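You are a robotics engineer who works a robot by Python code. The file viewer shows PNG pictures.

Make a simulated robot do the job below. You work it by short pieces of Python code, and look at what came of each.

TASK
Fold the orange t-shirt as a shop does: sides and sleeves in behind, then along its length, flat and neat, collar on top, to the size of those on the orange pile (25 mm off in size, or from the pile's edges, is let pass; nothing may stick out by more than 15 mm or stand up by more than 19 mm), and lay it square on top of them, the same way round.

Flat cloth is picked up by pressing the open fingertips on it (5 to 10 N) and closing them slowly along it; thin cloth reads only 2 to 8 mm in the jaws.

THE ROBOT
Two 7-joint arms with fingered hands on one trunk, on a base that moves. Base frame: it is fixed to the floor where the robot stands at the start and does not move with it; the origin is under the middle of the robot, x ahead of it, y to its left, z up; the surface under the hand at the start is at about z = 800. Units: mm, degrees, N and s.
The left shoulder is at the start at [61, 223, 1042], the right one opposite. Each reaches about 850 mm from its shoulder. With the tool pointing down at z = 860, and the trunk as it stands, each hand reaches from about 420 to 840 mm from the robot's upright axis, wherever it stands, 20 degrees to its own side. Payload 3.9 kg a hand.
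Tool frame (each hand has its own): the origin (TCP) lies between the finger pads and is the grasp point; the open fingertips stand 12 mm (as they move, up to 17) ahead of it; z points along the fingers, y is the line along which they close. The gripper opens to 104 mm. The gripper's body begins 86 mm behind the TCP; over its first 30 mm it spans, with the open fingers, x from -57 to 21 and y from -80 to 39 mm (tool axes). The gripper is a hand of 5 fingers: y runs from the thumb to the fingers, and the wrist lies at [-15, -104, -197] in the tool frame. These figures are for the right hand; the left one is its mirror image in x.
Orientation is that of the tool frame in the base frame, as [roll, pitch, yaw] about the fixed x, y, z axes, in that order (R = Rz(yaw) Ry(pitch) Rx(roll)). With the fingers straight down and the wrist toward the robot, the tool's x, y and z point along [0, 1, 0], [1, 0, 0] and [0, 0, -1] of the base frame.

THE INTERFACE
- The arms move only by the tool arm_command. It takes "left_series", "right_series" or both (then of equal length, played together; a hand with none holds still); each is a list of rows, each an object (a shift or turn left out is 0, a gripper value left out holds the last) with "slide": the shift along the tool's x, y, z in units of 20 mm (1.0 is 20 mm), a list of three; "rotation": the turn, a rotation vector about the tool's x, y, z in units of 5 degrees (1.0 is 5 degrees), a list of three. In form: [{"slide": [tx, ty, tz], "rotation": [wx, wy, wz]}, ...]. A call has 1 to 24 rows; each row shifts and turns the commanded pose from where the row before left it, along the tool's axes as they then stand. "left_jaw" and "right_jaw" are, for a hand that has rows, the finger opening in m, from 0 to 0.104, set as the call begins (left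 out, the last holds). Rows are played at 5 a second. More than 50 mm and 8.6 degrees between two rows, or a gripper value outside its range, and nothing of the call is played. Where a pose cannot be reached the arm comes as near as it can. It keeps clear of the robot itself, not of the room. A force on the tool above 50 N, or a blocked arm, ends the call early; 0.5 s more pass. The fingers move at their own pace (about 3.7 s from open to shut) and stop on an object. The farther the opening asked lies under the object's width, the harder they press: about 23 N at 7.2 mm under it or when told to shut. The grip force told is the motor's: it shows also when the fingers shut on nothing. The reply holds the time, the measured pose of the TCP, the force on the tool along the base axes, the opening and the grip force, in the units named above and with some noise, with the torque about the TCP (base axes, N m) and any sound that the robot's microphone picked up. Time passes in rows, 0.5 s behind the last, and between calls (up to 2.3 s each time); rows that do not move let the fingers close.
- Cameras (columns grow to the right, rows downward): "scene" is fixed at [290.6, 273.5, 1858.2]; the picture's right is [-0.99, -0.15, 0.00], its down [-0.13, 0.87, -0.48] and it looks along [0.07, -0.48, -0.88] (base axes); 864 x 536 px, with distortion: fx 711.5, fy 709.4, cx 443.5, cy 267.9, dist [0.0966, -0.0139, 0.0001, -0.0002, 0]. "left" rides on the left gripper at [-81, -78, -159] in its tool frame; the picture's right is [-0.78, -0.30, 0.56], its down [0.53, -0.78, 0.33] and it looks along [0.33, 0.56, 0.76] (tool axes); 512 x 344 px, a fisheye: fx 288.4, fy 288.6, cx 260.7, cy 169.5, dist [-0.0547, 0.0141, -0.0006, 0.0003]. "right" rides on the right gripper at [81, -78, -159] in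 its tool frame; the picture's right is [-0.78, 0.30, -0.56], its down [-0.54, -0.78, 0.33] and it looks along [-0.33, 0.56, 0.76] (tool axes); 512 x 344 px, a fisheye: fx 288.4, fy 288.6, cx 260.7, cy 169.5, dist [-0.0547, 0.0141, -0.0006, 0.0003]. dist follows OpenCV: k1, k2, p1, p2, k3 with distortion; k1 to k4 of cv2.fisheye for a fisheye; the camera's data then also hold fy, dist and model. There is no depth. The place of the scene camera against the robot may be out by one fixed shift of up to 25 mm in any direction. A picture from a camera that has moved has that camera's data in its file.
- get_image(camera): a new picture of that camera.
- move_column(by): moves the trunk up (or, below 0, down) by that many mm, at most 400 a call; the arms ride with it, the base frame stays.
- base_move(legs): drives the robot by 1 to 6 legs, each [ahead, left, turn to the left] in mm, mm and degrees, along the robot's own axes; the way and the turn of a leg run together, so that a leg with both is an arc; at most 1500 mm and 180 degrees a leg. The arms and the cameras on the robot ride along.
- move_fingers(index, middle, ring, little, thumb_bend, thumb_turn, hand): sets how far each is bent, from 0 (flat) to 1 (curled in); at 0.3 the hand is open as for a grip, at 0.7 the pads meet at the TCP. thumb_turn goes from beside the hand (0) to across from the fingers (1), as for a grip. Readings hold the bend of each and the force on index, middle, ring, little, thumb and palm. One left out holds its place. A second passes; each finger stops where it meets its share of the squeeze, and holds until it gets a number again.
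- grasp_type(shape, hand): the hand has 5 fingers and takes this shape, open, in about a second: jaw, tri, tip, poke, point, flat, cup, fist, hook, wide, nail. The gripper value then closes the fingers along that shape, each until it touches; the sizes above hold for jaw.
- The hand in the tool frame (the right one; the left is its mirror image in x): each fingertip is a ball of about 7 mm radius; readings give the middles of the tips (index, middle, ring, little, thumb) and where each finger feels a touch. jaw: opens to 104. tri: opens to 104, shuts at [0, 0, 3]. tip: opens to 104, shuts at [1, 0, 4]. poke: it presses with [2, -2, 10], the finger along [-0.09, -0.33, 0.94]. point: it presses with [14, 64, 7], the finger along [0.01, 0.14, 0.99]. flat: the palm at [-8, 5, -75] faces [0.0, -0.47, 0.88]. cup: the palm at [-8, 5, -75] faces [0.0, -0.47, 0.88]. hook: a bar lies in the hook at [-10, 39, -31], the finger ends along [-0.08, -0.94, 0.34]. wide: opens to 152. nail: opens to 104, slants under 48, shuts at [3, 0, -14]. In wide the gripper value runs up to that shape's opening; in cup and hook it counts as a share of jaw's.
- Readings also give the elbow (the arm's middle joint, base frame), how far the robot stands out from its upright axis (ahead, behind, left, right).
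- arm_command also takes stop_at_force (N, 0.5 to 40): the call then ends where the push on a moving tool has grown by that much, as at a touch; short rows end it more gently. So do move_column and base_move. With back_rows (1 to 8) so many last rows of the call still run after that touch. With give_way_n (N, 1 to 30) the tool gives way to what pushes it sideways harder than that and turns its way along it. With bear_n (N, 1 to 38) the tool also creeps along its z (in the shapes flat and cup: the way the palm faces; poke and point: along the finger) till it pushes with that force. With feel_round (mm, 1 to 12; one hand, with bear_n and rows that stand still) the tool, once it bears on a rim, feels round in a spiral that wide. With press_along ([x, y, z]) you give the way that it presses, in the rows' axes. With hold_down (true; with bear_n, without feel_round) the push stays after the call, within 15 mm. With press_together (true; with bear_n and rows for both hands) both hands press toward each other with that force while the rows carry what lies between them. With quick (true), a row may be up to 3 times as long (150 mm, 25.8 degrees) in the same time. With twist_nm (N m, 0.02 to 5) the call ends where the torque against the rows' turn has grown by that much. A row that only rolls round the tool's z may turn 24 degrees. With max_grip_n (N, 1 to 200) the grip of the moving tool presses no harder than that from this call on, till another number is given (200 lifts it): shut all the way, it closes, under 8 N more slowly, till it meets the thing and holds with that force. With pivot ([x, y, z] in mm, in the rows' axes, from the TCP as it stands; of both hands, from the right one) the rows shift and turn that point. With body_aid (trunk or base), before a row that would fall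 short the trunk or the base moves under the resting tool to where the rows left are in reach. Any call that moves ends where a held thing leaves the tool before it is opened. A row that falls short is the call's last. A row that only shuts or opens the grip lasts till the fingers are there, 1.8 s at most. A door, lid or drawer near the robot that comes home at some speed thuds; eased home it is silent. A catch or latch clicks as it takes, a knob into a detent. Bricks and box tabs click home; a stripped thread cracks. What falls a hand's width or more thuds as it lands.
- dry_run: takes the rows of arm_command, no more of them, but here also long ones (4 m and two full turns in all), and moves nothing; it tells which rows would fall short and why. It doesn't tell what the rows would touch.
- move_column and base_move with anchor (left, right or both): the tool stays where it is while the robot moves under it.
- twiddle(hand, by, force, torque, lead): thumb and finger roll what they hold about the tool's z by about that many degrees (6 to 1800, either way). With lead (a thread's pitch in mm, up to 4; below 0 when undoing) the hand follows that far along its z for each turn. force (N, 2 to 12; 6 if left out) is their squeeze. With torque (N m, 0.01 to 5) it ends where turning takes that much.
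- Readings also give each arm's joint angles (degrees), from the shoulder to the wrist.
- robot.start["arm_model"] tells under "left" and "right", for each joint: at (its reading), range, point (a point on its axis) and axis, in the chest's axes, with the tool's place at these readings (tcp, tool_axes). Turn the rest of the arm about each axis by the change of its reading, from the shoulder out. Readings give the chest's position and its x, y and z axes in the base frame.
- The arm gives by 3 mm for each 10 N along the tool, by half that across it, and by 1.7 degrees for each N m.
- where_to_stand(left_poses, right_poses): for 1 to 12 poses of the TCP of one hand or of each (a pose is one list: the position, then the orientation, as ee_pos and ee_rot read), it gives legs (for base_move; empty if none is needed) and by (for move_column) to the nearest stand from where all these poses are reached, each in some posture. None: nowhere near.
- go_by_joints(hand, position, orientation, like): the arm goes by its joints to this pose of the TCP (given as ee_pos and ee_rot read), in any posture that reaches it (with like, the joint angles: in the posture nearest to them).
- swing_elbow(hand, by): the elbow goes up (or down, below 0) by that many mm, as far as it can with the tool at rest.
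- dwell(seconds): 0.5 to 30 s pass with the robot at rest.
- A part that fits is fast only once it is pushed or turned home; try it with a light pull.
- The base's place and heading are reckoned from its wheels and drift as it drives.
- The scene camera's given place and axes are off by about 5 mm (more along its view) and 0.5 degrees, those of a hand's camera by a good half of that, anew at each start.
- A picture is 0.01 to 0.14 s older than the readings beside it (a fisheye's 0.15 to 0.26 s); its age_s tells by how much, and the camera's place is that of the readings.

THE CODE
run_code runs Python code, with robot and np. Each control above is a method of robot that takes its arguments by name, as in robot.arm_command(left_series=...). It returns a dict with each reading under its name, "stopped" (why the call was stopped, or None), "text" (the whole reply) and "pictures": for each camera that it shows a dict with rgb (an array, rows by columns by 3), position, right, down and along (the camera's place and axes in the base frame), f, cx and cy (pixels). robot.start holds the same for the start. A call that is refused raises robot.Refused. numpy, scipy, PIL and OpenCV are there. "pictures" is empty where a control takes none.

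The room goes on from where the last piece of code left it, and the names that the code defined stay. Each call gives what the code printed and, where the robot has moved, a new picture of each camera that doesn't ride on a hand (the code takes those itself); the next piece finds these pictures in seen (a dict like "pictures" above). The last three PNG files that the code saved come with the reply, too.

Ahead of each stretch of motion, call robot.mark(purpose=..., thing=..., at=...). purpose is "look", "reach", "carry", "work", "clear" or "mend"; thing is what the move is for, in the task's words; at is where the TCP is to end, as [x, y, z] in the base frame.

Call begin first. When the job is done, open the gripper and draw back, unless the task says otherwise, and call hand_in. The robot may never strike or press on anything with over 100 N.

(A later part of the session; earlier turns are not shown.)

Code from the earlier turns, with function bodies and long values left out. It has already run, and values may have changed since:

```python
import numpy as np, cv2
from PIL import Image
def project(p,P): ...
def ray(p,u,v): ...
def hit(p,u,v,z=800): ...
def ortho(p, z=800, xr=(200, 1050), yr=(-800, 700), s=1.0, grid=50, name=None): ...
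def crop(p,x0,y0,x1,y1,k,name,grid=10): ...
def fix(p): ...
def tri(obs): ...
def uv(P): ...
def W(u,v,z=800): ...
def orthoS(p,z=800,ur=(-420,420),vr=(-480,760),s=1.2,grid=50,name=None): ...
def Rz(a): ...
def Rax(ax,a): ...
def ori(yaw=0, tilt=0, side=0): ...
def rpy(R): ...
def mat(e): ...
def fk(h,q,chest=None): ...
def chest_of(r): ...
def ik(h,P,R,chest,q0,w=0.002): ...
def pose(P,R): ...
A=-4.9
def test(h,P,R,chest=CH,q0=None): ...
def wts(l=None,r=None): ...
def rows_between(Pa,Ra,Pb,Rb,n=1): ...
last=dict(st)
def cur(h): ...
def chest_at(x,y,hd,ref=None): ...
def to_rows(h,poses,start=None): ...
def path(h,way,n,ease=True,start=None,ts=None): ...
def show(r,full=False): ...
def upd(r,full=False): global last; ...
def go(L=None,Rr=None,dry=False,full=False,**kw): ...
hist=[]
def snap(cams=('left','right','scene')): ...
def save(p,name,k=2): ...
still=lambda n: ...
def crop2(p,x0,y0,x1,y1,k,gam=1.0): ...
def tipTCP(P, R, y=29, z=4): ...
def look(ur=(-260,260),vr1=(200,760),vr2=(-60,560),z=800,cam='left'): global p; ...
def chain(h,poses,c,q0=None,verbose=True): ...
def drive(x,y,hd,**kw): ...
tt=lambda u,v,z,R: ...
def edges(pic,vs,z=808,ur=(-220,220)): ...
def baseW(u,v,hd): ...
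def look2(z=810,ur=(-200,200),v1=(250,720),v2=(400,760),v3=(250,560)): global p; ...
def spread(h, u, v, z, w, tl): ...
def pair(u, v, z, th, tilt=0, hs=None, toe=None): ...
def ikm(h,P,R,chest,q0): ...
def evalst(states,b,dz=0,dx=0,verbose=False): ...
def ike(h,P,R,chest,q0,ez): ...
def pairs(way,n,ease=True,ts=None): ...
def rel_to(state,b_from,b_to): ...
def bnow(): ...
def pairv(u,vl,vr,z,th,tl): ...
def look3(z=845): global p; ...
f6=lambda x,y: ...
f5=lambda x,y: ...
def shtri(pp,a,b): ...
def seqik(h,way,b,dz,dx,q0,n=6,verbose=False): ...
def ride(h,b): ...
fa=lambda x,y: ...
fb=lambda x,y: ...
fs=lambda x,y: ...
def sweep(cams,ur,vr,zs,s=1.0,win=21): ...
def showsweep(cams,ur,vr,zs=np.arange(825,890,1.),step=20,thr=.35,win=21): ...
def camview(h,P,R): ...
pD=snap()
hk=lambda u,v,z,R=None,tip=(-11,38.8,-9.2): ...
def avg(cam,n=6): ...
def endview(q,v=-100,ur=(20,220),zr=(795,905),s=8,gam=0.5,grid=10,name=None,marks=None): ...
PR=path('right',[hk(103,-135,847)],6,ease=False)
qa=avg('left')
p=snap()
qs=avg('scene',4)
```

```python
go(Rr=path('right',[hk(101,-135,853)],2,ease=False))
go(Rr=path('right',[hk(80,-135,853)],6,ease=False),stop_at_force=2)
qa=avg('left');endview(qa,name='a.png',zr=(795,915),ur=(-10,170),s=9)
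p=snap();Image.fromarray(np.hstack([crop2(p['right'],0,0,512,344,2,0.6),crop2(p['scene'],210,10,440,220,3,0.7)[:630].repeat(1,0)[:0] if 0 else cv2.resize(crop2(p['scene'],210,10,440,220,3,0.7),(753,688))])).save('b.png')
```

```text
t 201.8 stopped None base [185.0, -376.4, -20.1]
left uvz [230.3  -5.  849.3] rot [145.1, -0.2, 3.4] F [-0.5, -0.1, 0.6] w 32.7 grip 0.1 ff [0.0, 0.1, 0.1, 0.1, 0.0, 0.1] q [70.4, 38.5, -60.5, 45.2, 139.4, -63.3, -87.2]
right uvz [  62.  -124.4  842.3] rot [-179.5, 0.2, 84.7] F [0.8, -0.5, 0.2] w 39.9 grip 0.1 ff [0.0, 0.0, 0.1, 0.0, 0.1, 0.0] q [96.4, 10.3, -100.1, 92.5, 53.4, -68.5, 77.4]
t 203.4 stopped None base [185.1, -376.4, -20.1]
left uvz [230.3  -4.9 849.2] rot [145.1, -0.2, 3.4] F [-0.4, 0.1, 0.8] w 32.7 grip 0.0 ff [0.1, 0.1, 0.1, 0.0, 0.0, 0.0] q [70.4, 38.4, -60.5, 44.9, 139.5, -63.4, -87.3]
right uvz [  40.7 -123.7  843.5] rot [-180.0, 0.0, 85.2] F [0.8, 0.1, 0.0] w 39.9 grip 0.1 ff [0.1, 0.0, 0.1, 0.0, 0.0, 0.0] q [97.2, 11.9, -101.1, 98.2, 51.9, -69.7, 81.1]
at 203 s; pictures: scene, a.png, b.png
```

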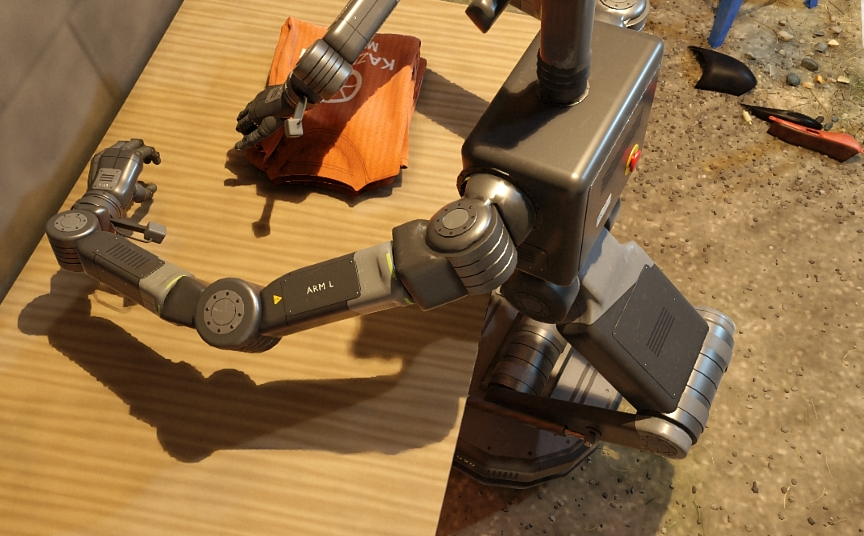

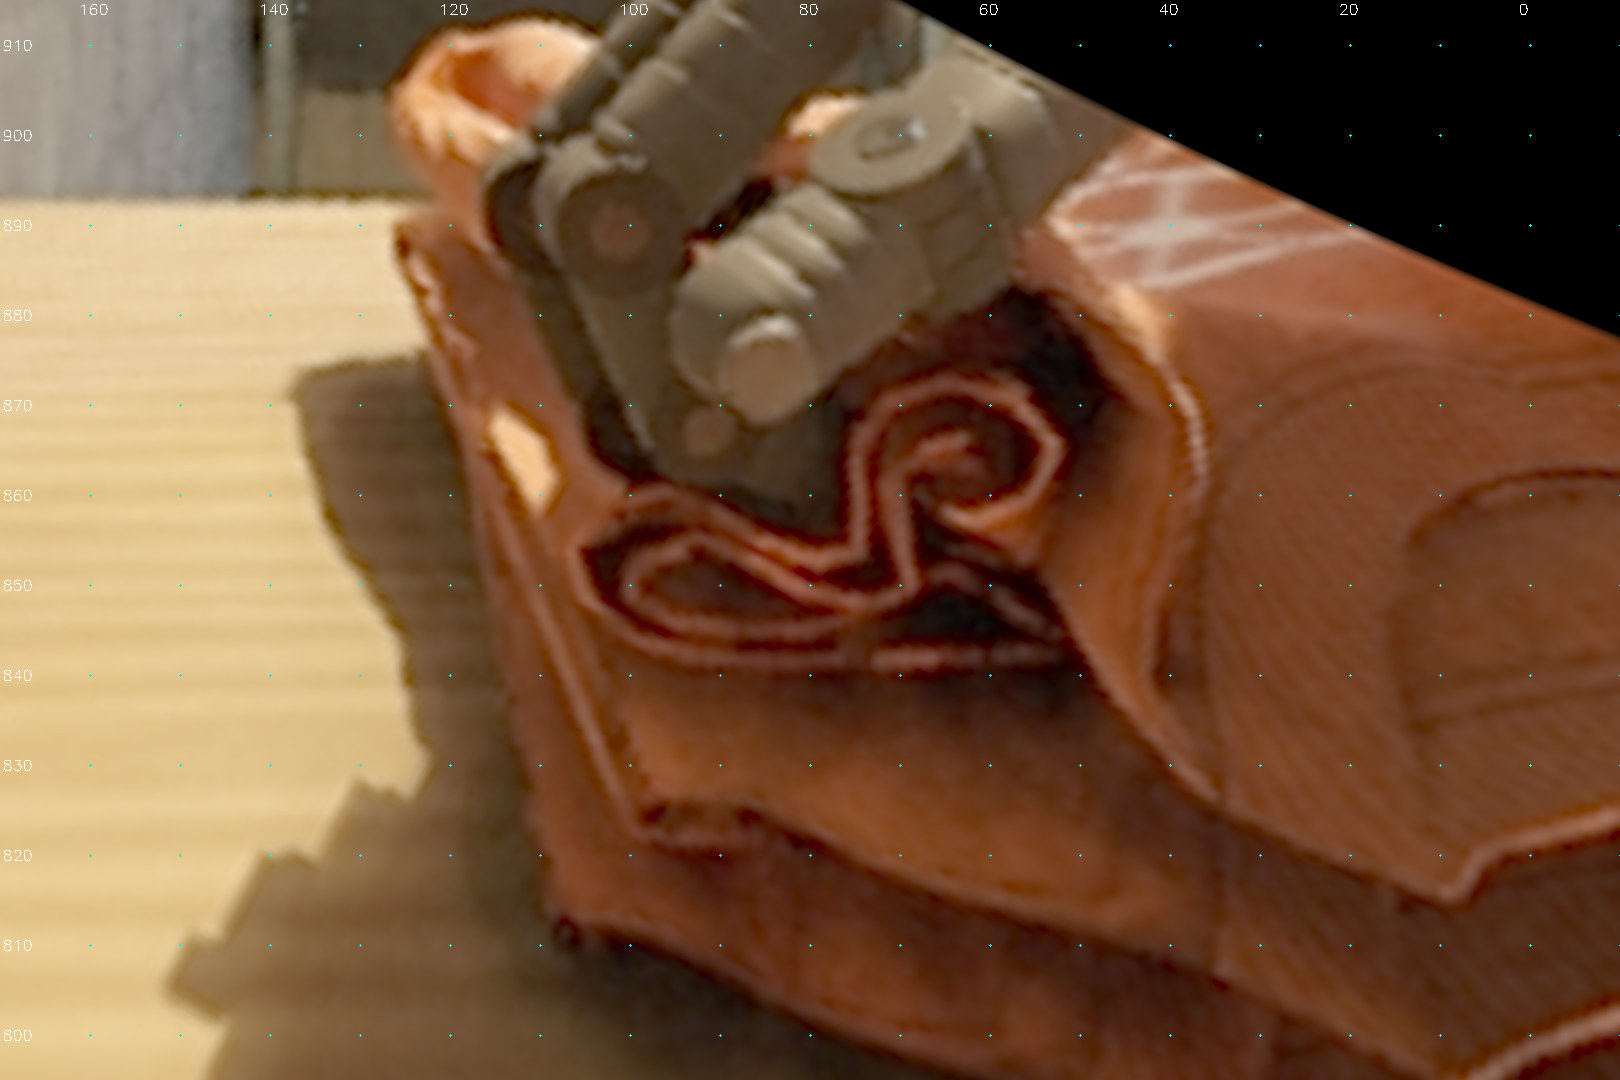

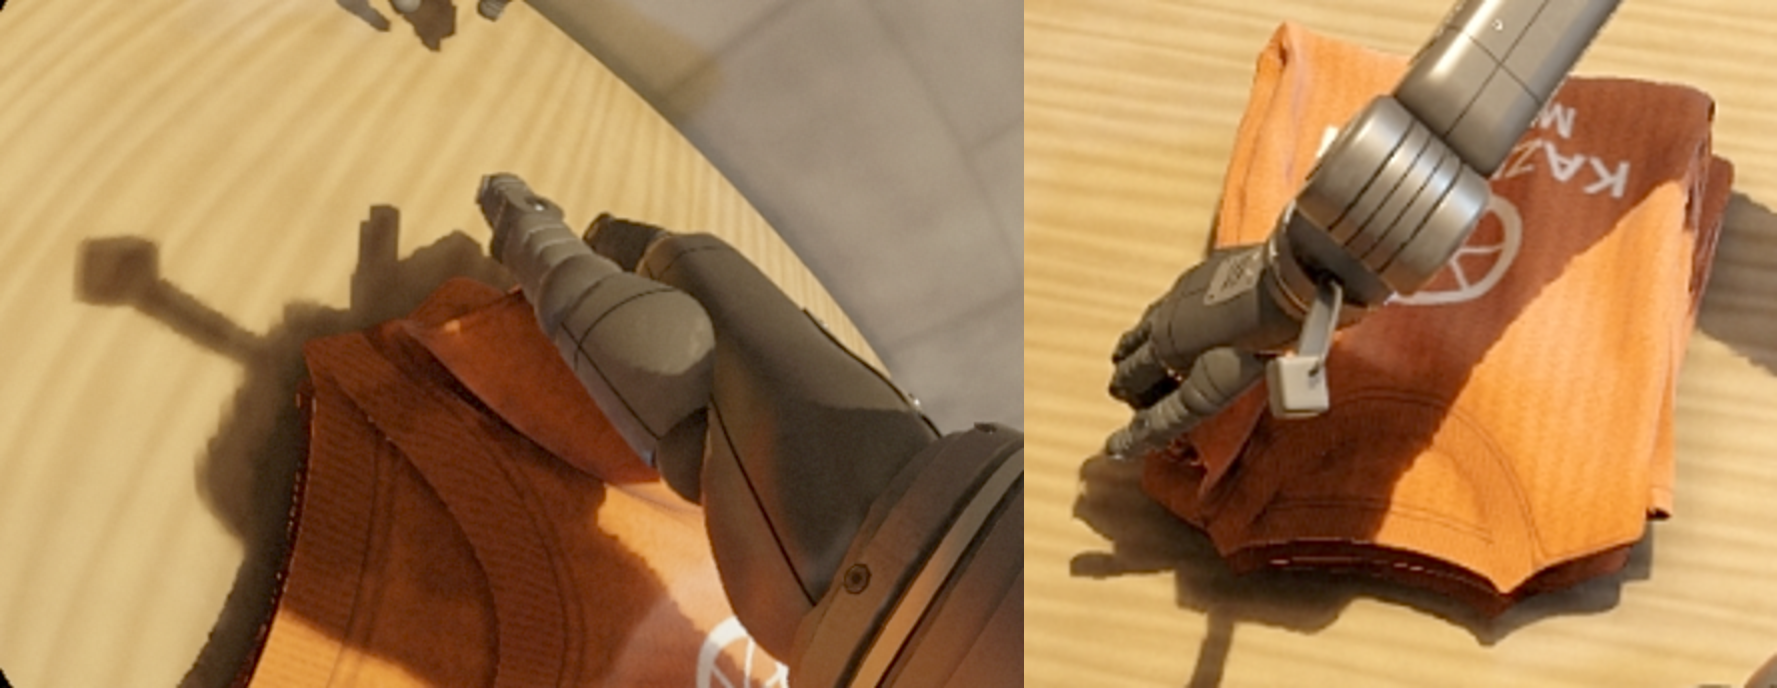

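```python
RH2=ori(A,-12)
PR=path('right',[hk(80,-135,872,RH2)],5,ease=False)
go(Rr=PR,dry=True)
go(Rr=PR)
def see(ur=(-10,170),zr=(795,925),v=-100,s=8):
    global qa,p
    qa=avg('left');endview(qa,v=v,name='a.png',zr=zr,ur=ur,s=s)
    p=snap();Image.fromarray(np.hstack([crop2(p['right'],0,0,512,344,2,0.6),cv2.resize(crop2(p['scene'],210,10,440,220,3,0.7),(753,688))])).save('b.png')
see()
```

```text
every row is in reach
right fingertips at the last pose, as now bent (base frame): [[716.0, -480.0, 881.0], [717.0, -500.0, 874.0], [711.0, -516.0, 880.0], [703.0, -534.0, 896.0], [740.0, -441.0, 901.0]]
t 204.9 stopped None base [185.1, -376.4, -20.1]
left uvz [230.4  -4.8 849.2] rot [145.1, -0.2, 3.4] F [-0.5, 0.0, 0.8] w 32.7 grip 0.0 ff [0.0, 0.0, 0.0, 0.1, 0.0, 0.0] q [70.3, 38.4, -60.5, 45.0, 139.5, -63.4, -87.3]
right uvz [  40.3 -123.9  871. ] rot [-168.3, 0.2, 85.3] F [0.3, 0.0, -0.3] w 39.9 grip 0.0 ff [0.0, 0.0, 0.0, 0.1, 0.1, 0.0] q [99.5, 9.4, -96.2, 88.5, 69.9, -73.9, 67.6]
at 205 s; pictures: scene, a.png, b.png
```

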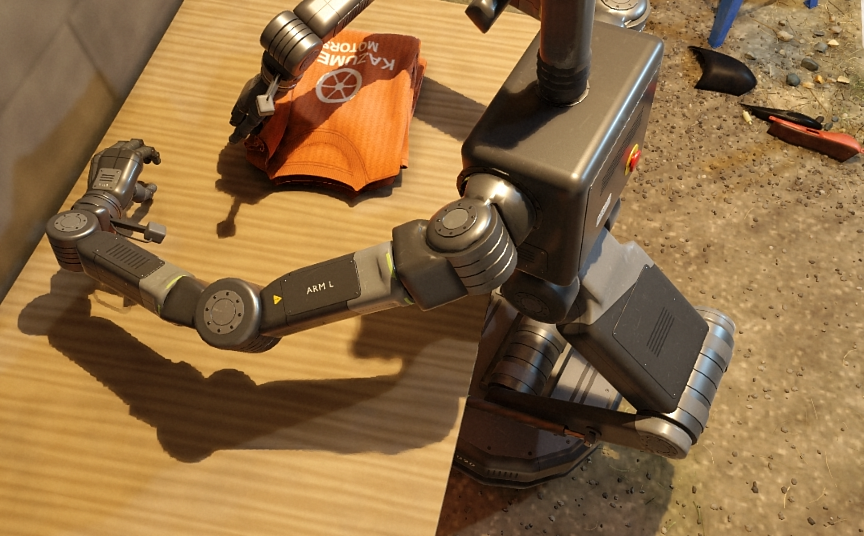

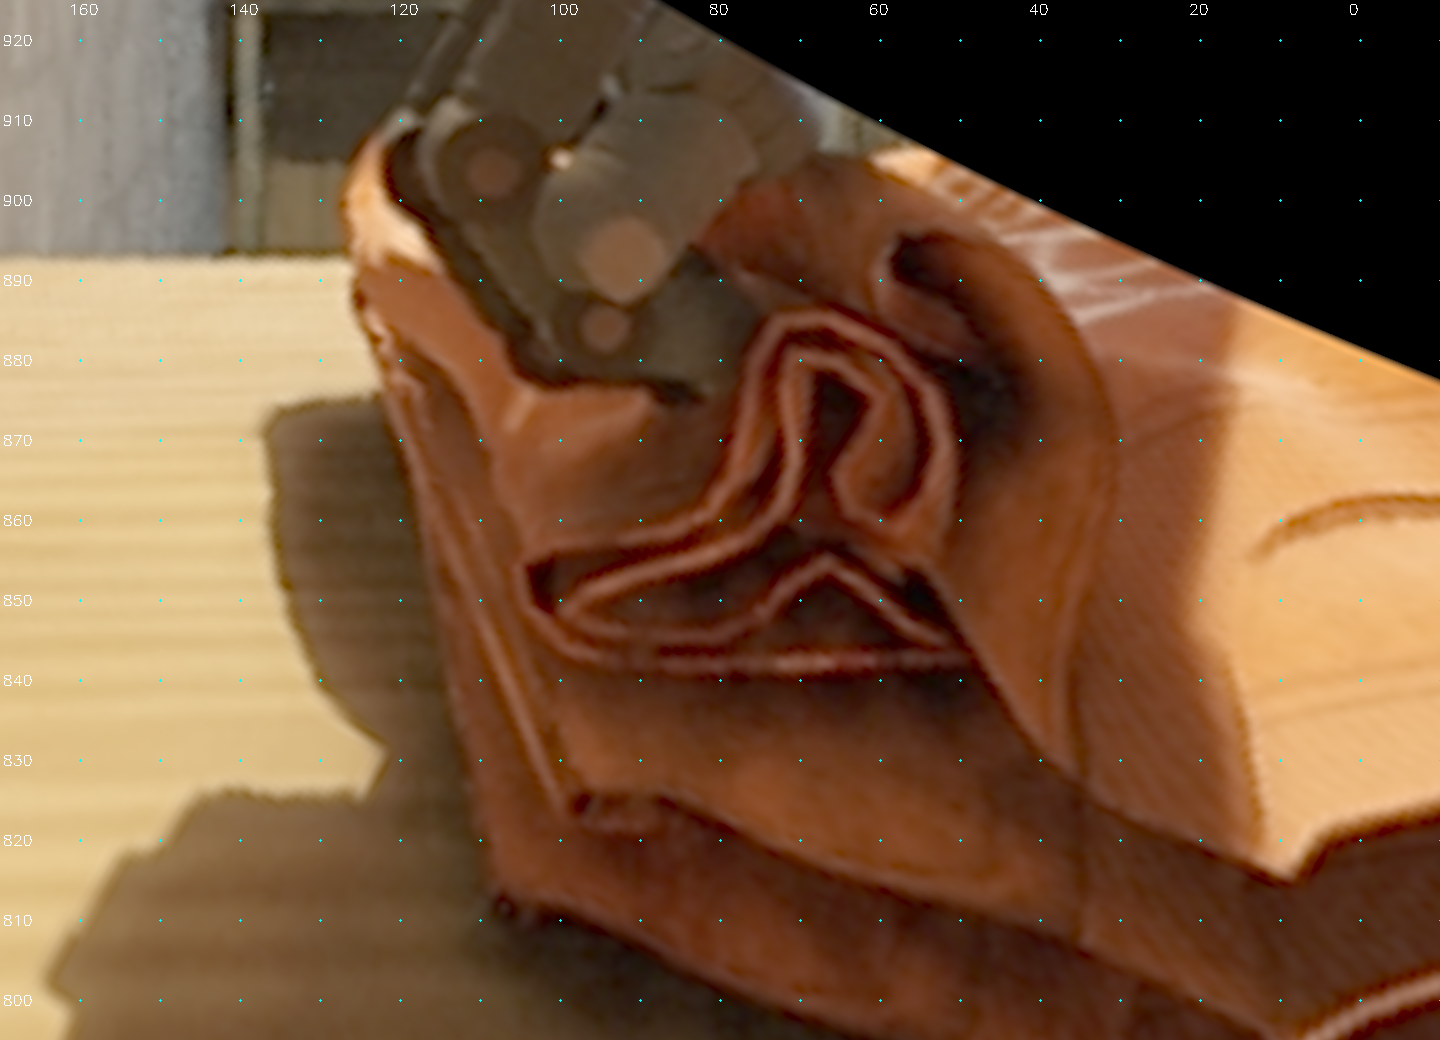

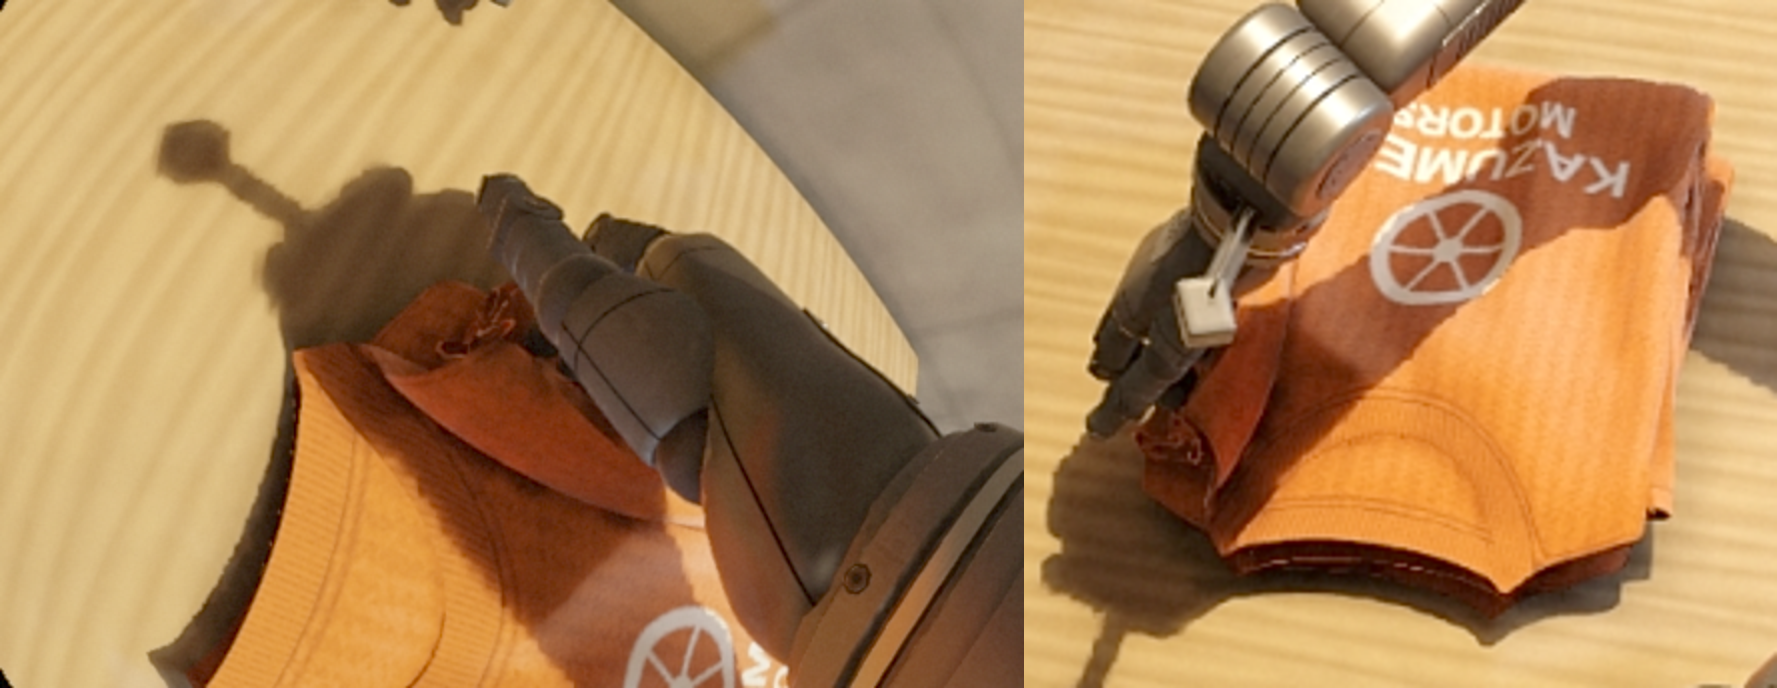

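```python
PR=path('right',[hk(70,-135,872,RH2),hk(61,-135,866,RH2),hk(58,-135,858,RH2)],7,ease=False)
go(Rr=PR,stop_at_force=3)
go(Rr=path('right',[hk(58,-135,843,RH2)],8,ease=False),stop_at_force=6)
see()
```

```text
t 207.0 stopped None base [185.1, -376.4, -20.1]
left uvz [230.3  -4.9 849.2] rot [145.1, -0.2, 3.4] F [-0.5, 0.1, 0.8] w 32.7 grip 0.1 ff [0.1, 0.1, 0.0, 0.1, 0.1, 0.1] q [70.3, 38.3, -60.5, 44.9, 139.5, -63.4, -87.4]
right uvz [  18.2 -124.1  858.1] rot [-167.8, 0.0, 85.2] F [1.0, -0.8, 1.8] w 39.9 grip 0.1 ff [0.0, 0.0, 0.0, 0.0, 0.0, 0.0] q [99.1, 11.0, -97.7, 93.6, 68.6, -73.6, 71.7]
t 209.0 stopped stopped in row 7 (right hand): the force on the tool changed by as much as was asked; the commanded pose now lies on the row's line, as far along as the tool got base [185.1, -376.4, -20.1]
left uvz [230.2  -5.1 849.3] rot [145.1, -0.2, 3.4] F [-0.4, 0.1, 0.9] w 32.7 grip 0.1 ff [0.1, 0.1, 0.1, 0.1, 0.0, 0.0] q [70.4, 38.3, -60.5, 44.8, 139.5, -63.4, -87.4]
right uvz [  18.6 -124.   851.6] rot [-168.3, 0.1, 85.1] F [1.1, -1.0, 4.0] w 39.9 grip 0.0 ff [0.0, 0.0, 0.0, 0.0, 0.1, 0.0] q [98.4, 10.9, -98.1, 93.8, 67.2, -73.3, 72.4]
at 209 s; pictures: scene, a.png, b.png
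```

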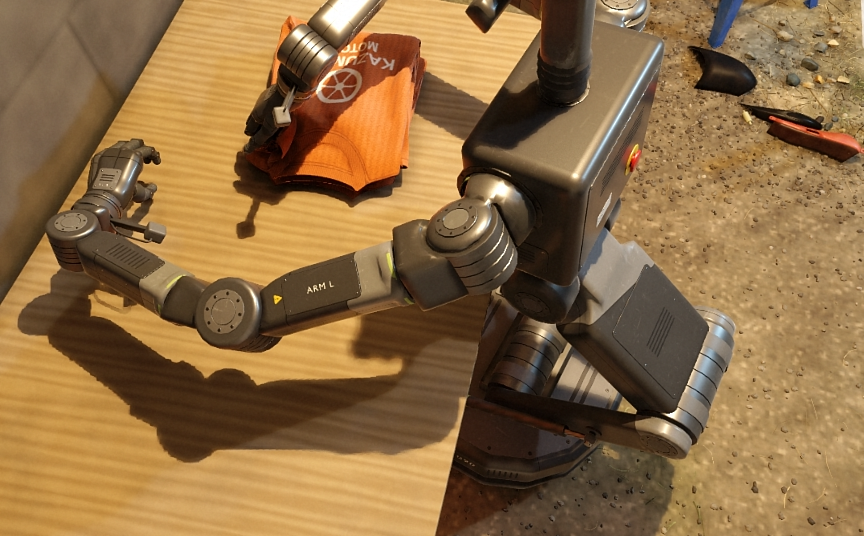

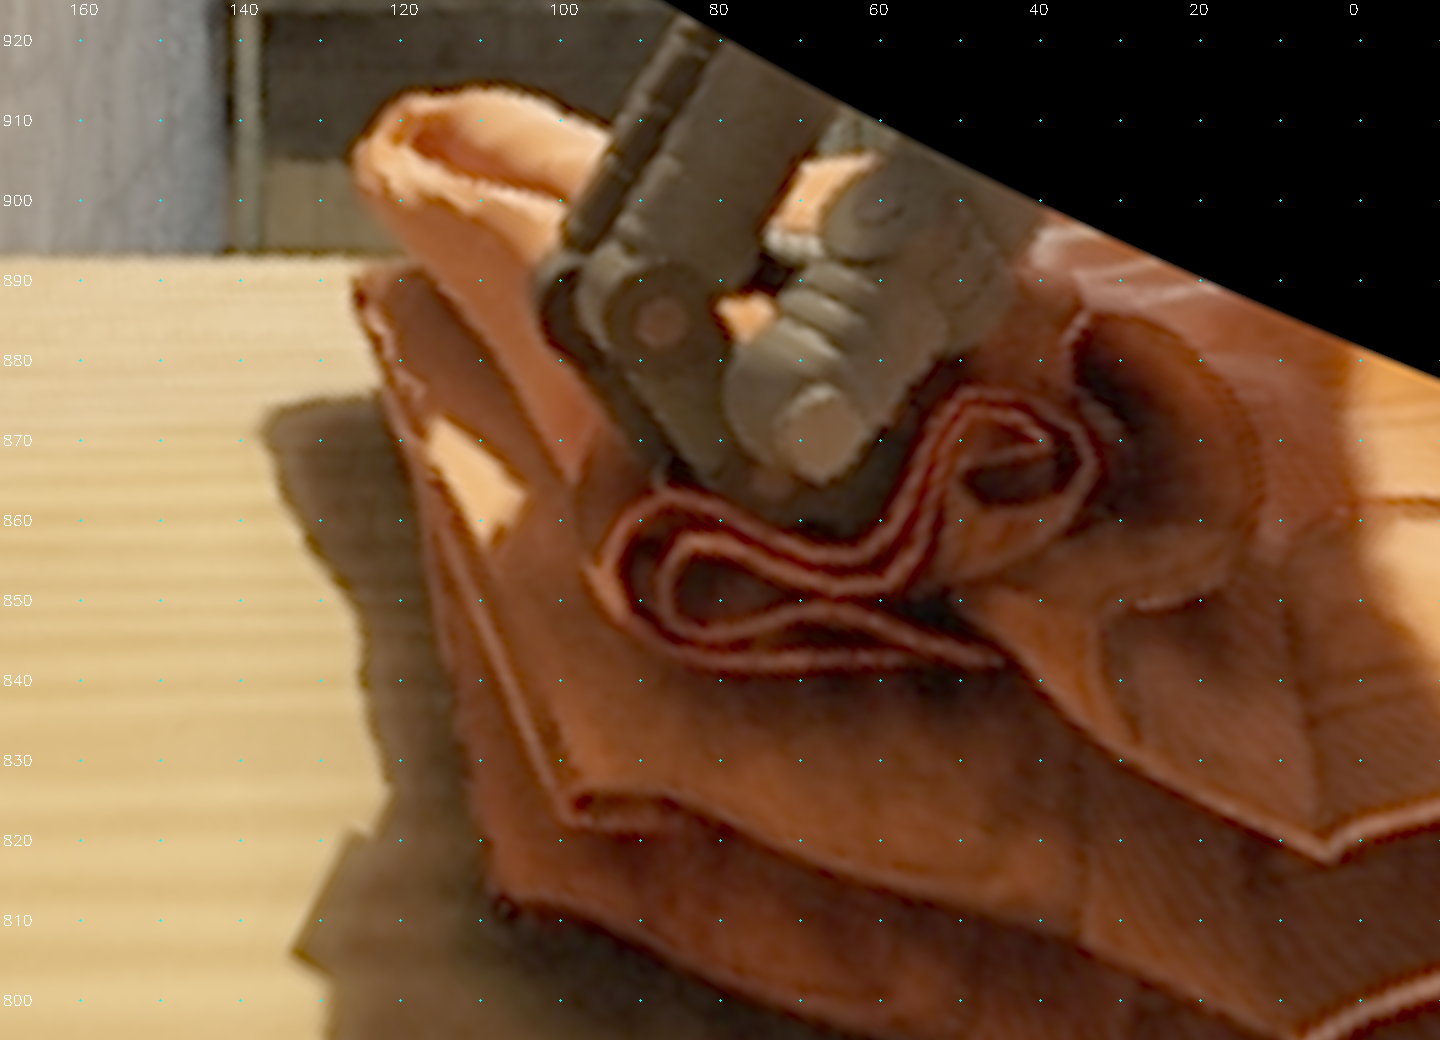

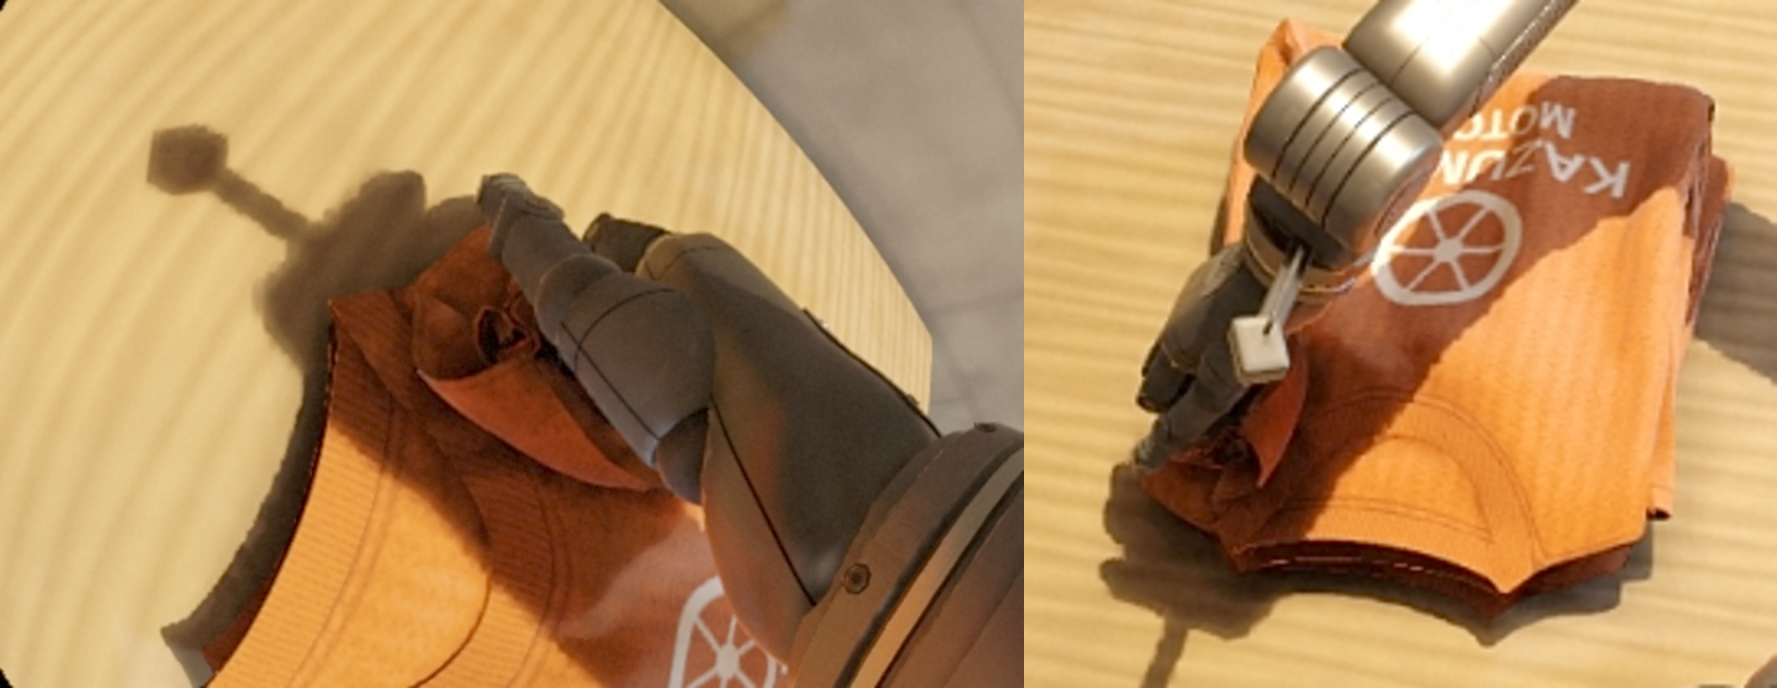

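```python
PR=path('right',[hk(59,-135,855,RH2),hk(76,-135,856,RH2),hk(84,-135,864,RH2),hk(98,-135,876,RH2)],10,ease=False)
go(Rr=PR)
see()
```

```text
t 211.4 stopped None base [185.1, -376.4, -20.1]
left uvz [230.4  -4.8 849.2] rot [145.1, -0.2, 3.4] F [-0.5, 0.1, 0.9] w 32.7 grip 0.1 ff [0.0, 0.0, 0.0, 0.0, 0.0, 0.0] q [70.3, 38.4, -60.5, 45.0, 139.5, -63.4, -87.3]
right uvz [  58.  -124.7  873.7] rot [-167.6, -0.2, 85.2] F [0.2, 0.2, -0.3] w 39.9 grip 0.0 ff [0.0, 0.0, 0.0, 0.0, 0.1, 0.1] q [99.1, 7.9, -95.3, 83.2, 71.4, -73.3, 63.7]
at 211 s; pictures: scene, a.png, b.png
```

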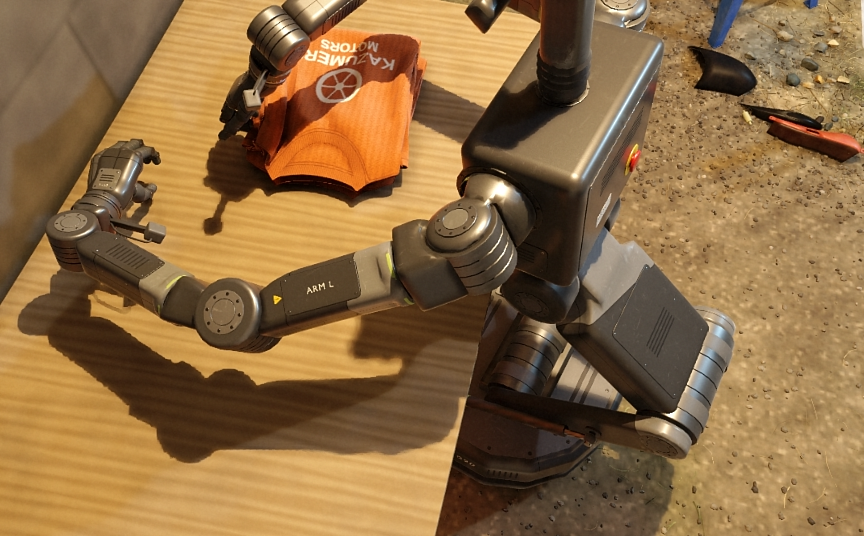

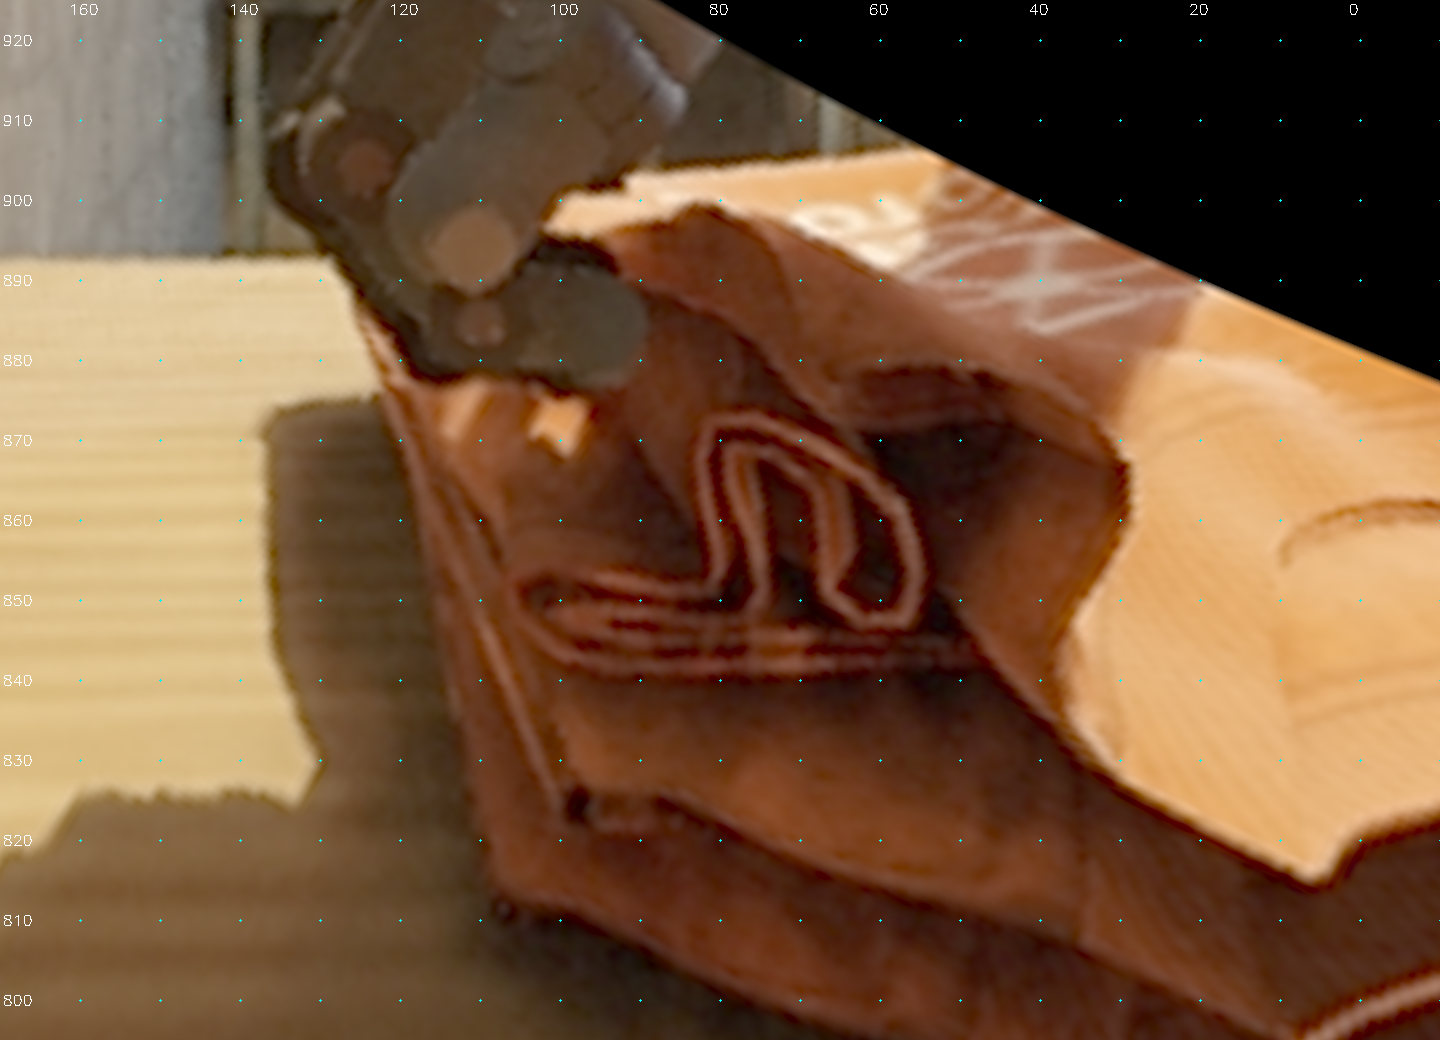

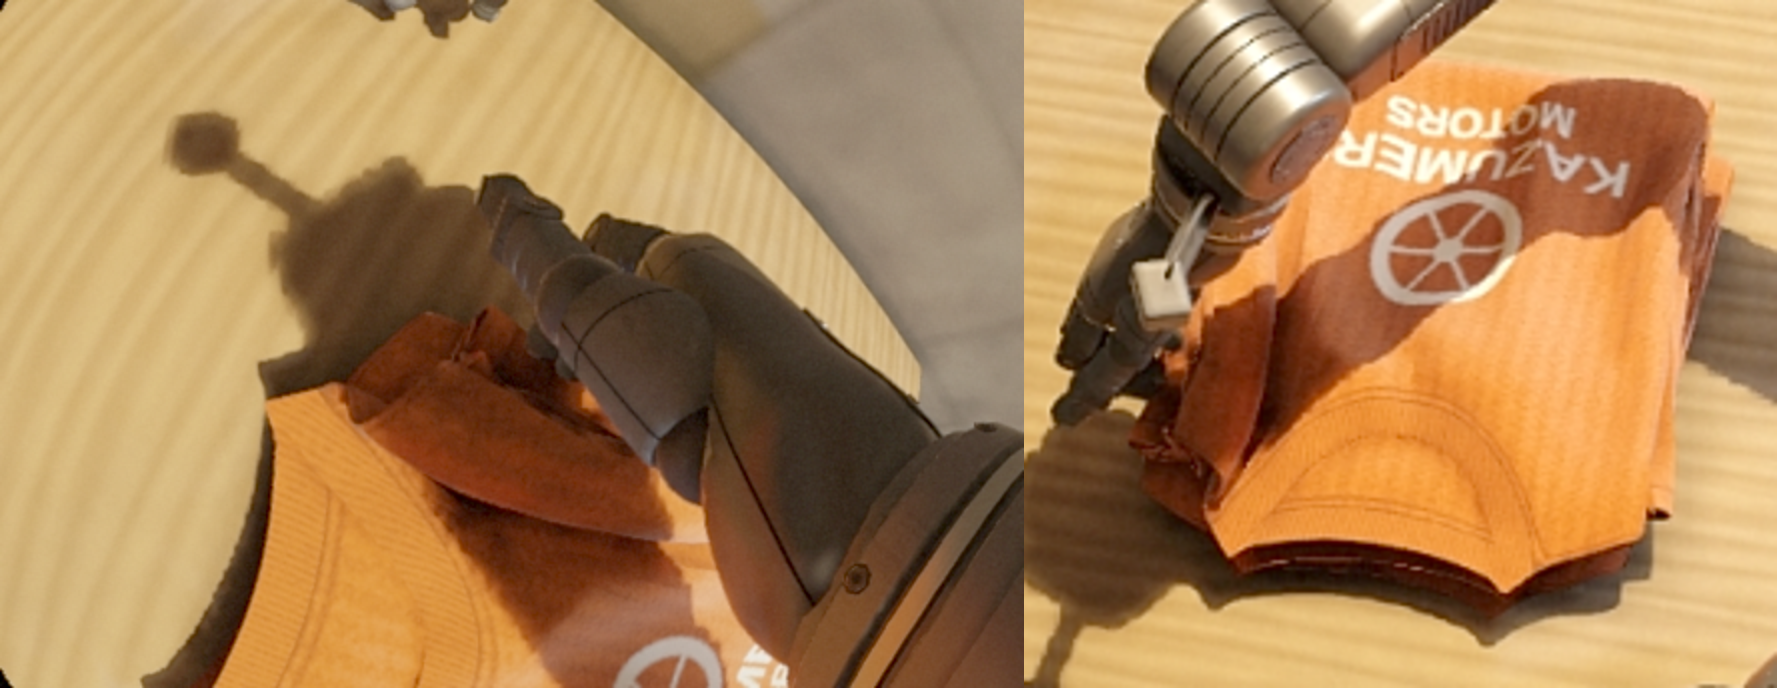

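```python
RJ=ori(A,-12)
PR=path('right',[hk(108,-135,900,RH2),(W(48,-128,935),RJ)],7)
robot.mark(purpose='mend',thing='far shoulder of the orange t-shirt',at=[float(x) for x in W(42,-128,875)])
go(Rr=PR,right_jaw=0.052)
r=upd(robot.grasp_type(shape='jaw',hand='right'));print(last['right_fingertips'],last['right_width'])
see()
qr=avg('right');qr['rgb']=qr['rgb'].astype(np.uint8)
Image.fromarray(crop2(qr,100,100,420,344,5,0.55)).save('c.png')
```

```text
t 213.2 stopped None base [185.1, -376.4, -20.1]
left uvz [230.3  -4.8 849.2] rot [145.1, -0.2, 3.4] F [-0.5, 0.0, 1.0] w 32.7 grip 0.0 ff [0.1, 0.0, 0.1, 0.0, 0.0, 0.1] q [70.3, 38.3, -60.5, 44.9, 139.5, -63.4, -87.4]
right uvz [  47.4 -127.3  934.3] rot [-168.1, -0.3, 85.0] F [0.6, 0.0, -0.1] w 20.1 grip 0.2 ff [0.1, 0.0, 0.0, 0.2, 0.0, 0.0] q [104.7, 9.5, -91.8, 86.0, 76.2, -78.0, 63.4]
t 214.1 stopped None base [185.1, -376.4, -20.1]
left uvz [230.4  -4.9 849.2] rot [145.1, -0.2, 3.4] F [-0.3, 0.0, 0.8] w 32.7 grip 0.1 ff [0.1, 0.0, 0.0, 0.1, 0.0, 0.0] q [70.3, 38.3, -60.5, 44.9, 139.5, -63.4, -87.4]
right uvz [  47.4 -127.2  934.4] rot [-168.0, -0.3, 85.1] F [0.6, -0.1, -0.1] w 98.8 grip 0.1 ff [0.0, 0.1, 0.0, 0.0, 0.0, 0.0] q [104.7, 9.5, -91.8, 86.0, 76.3, -78.0, 63.3]
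[[5.7, 56.5, 5.2], [-11.5, 56.7, 4.9], [-27.4, 55.5, 0.8], [-44.3, 54.2, -17.3], [7.1, -55.6, 2.6]] 98.8
at 214 s; pictures: scene, a.png, b.png, c.png
```

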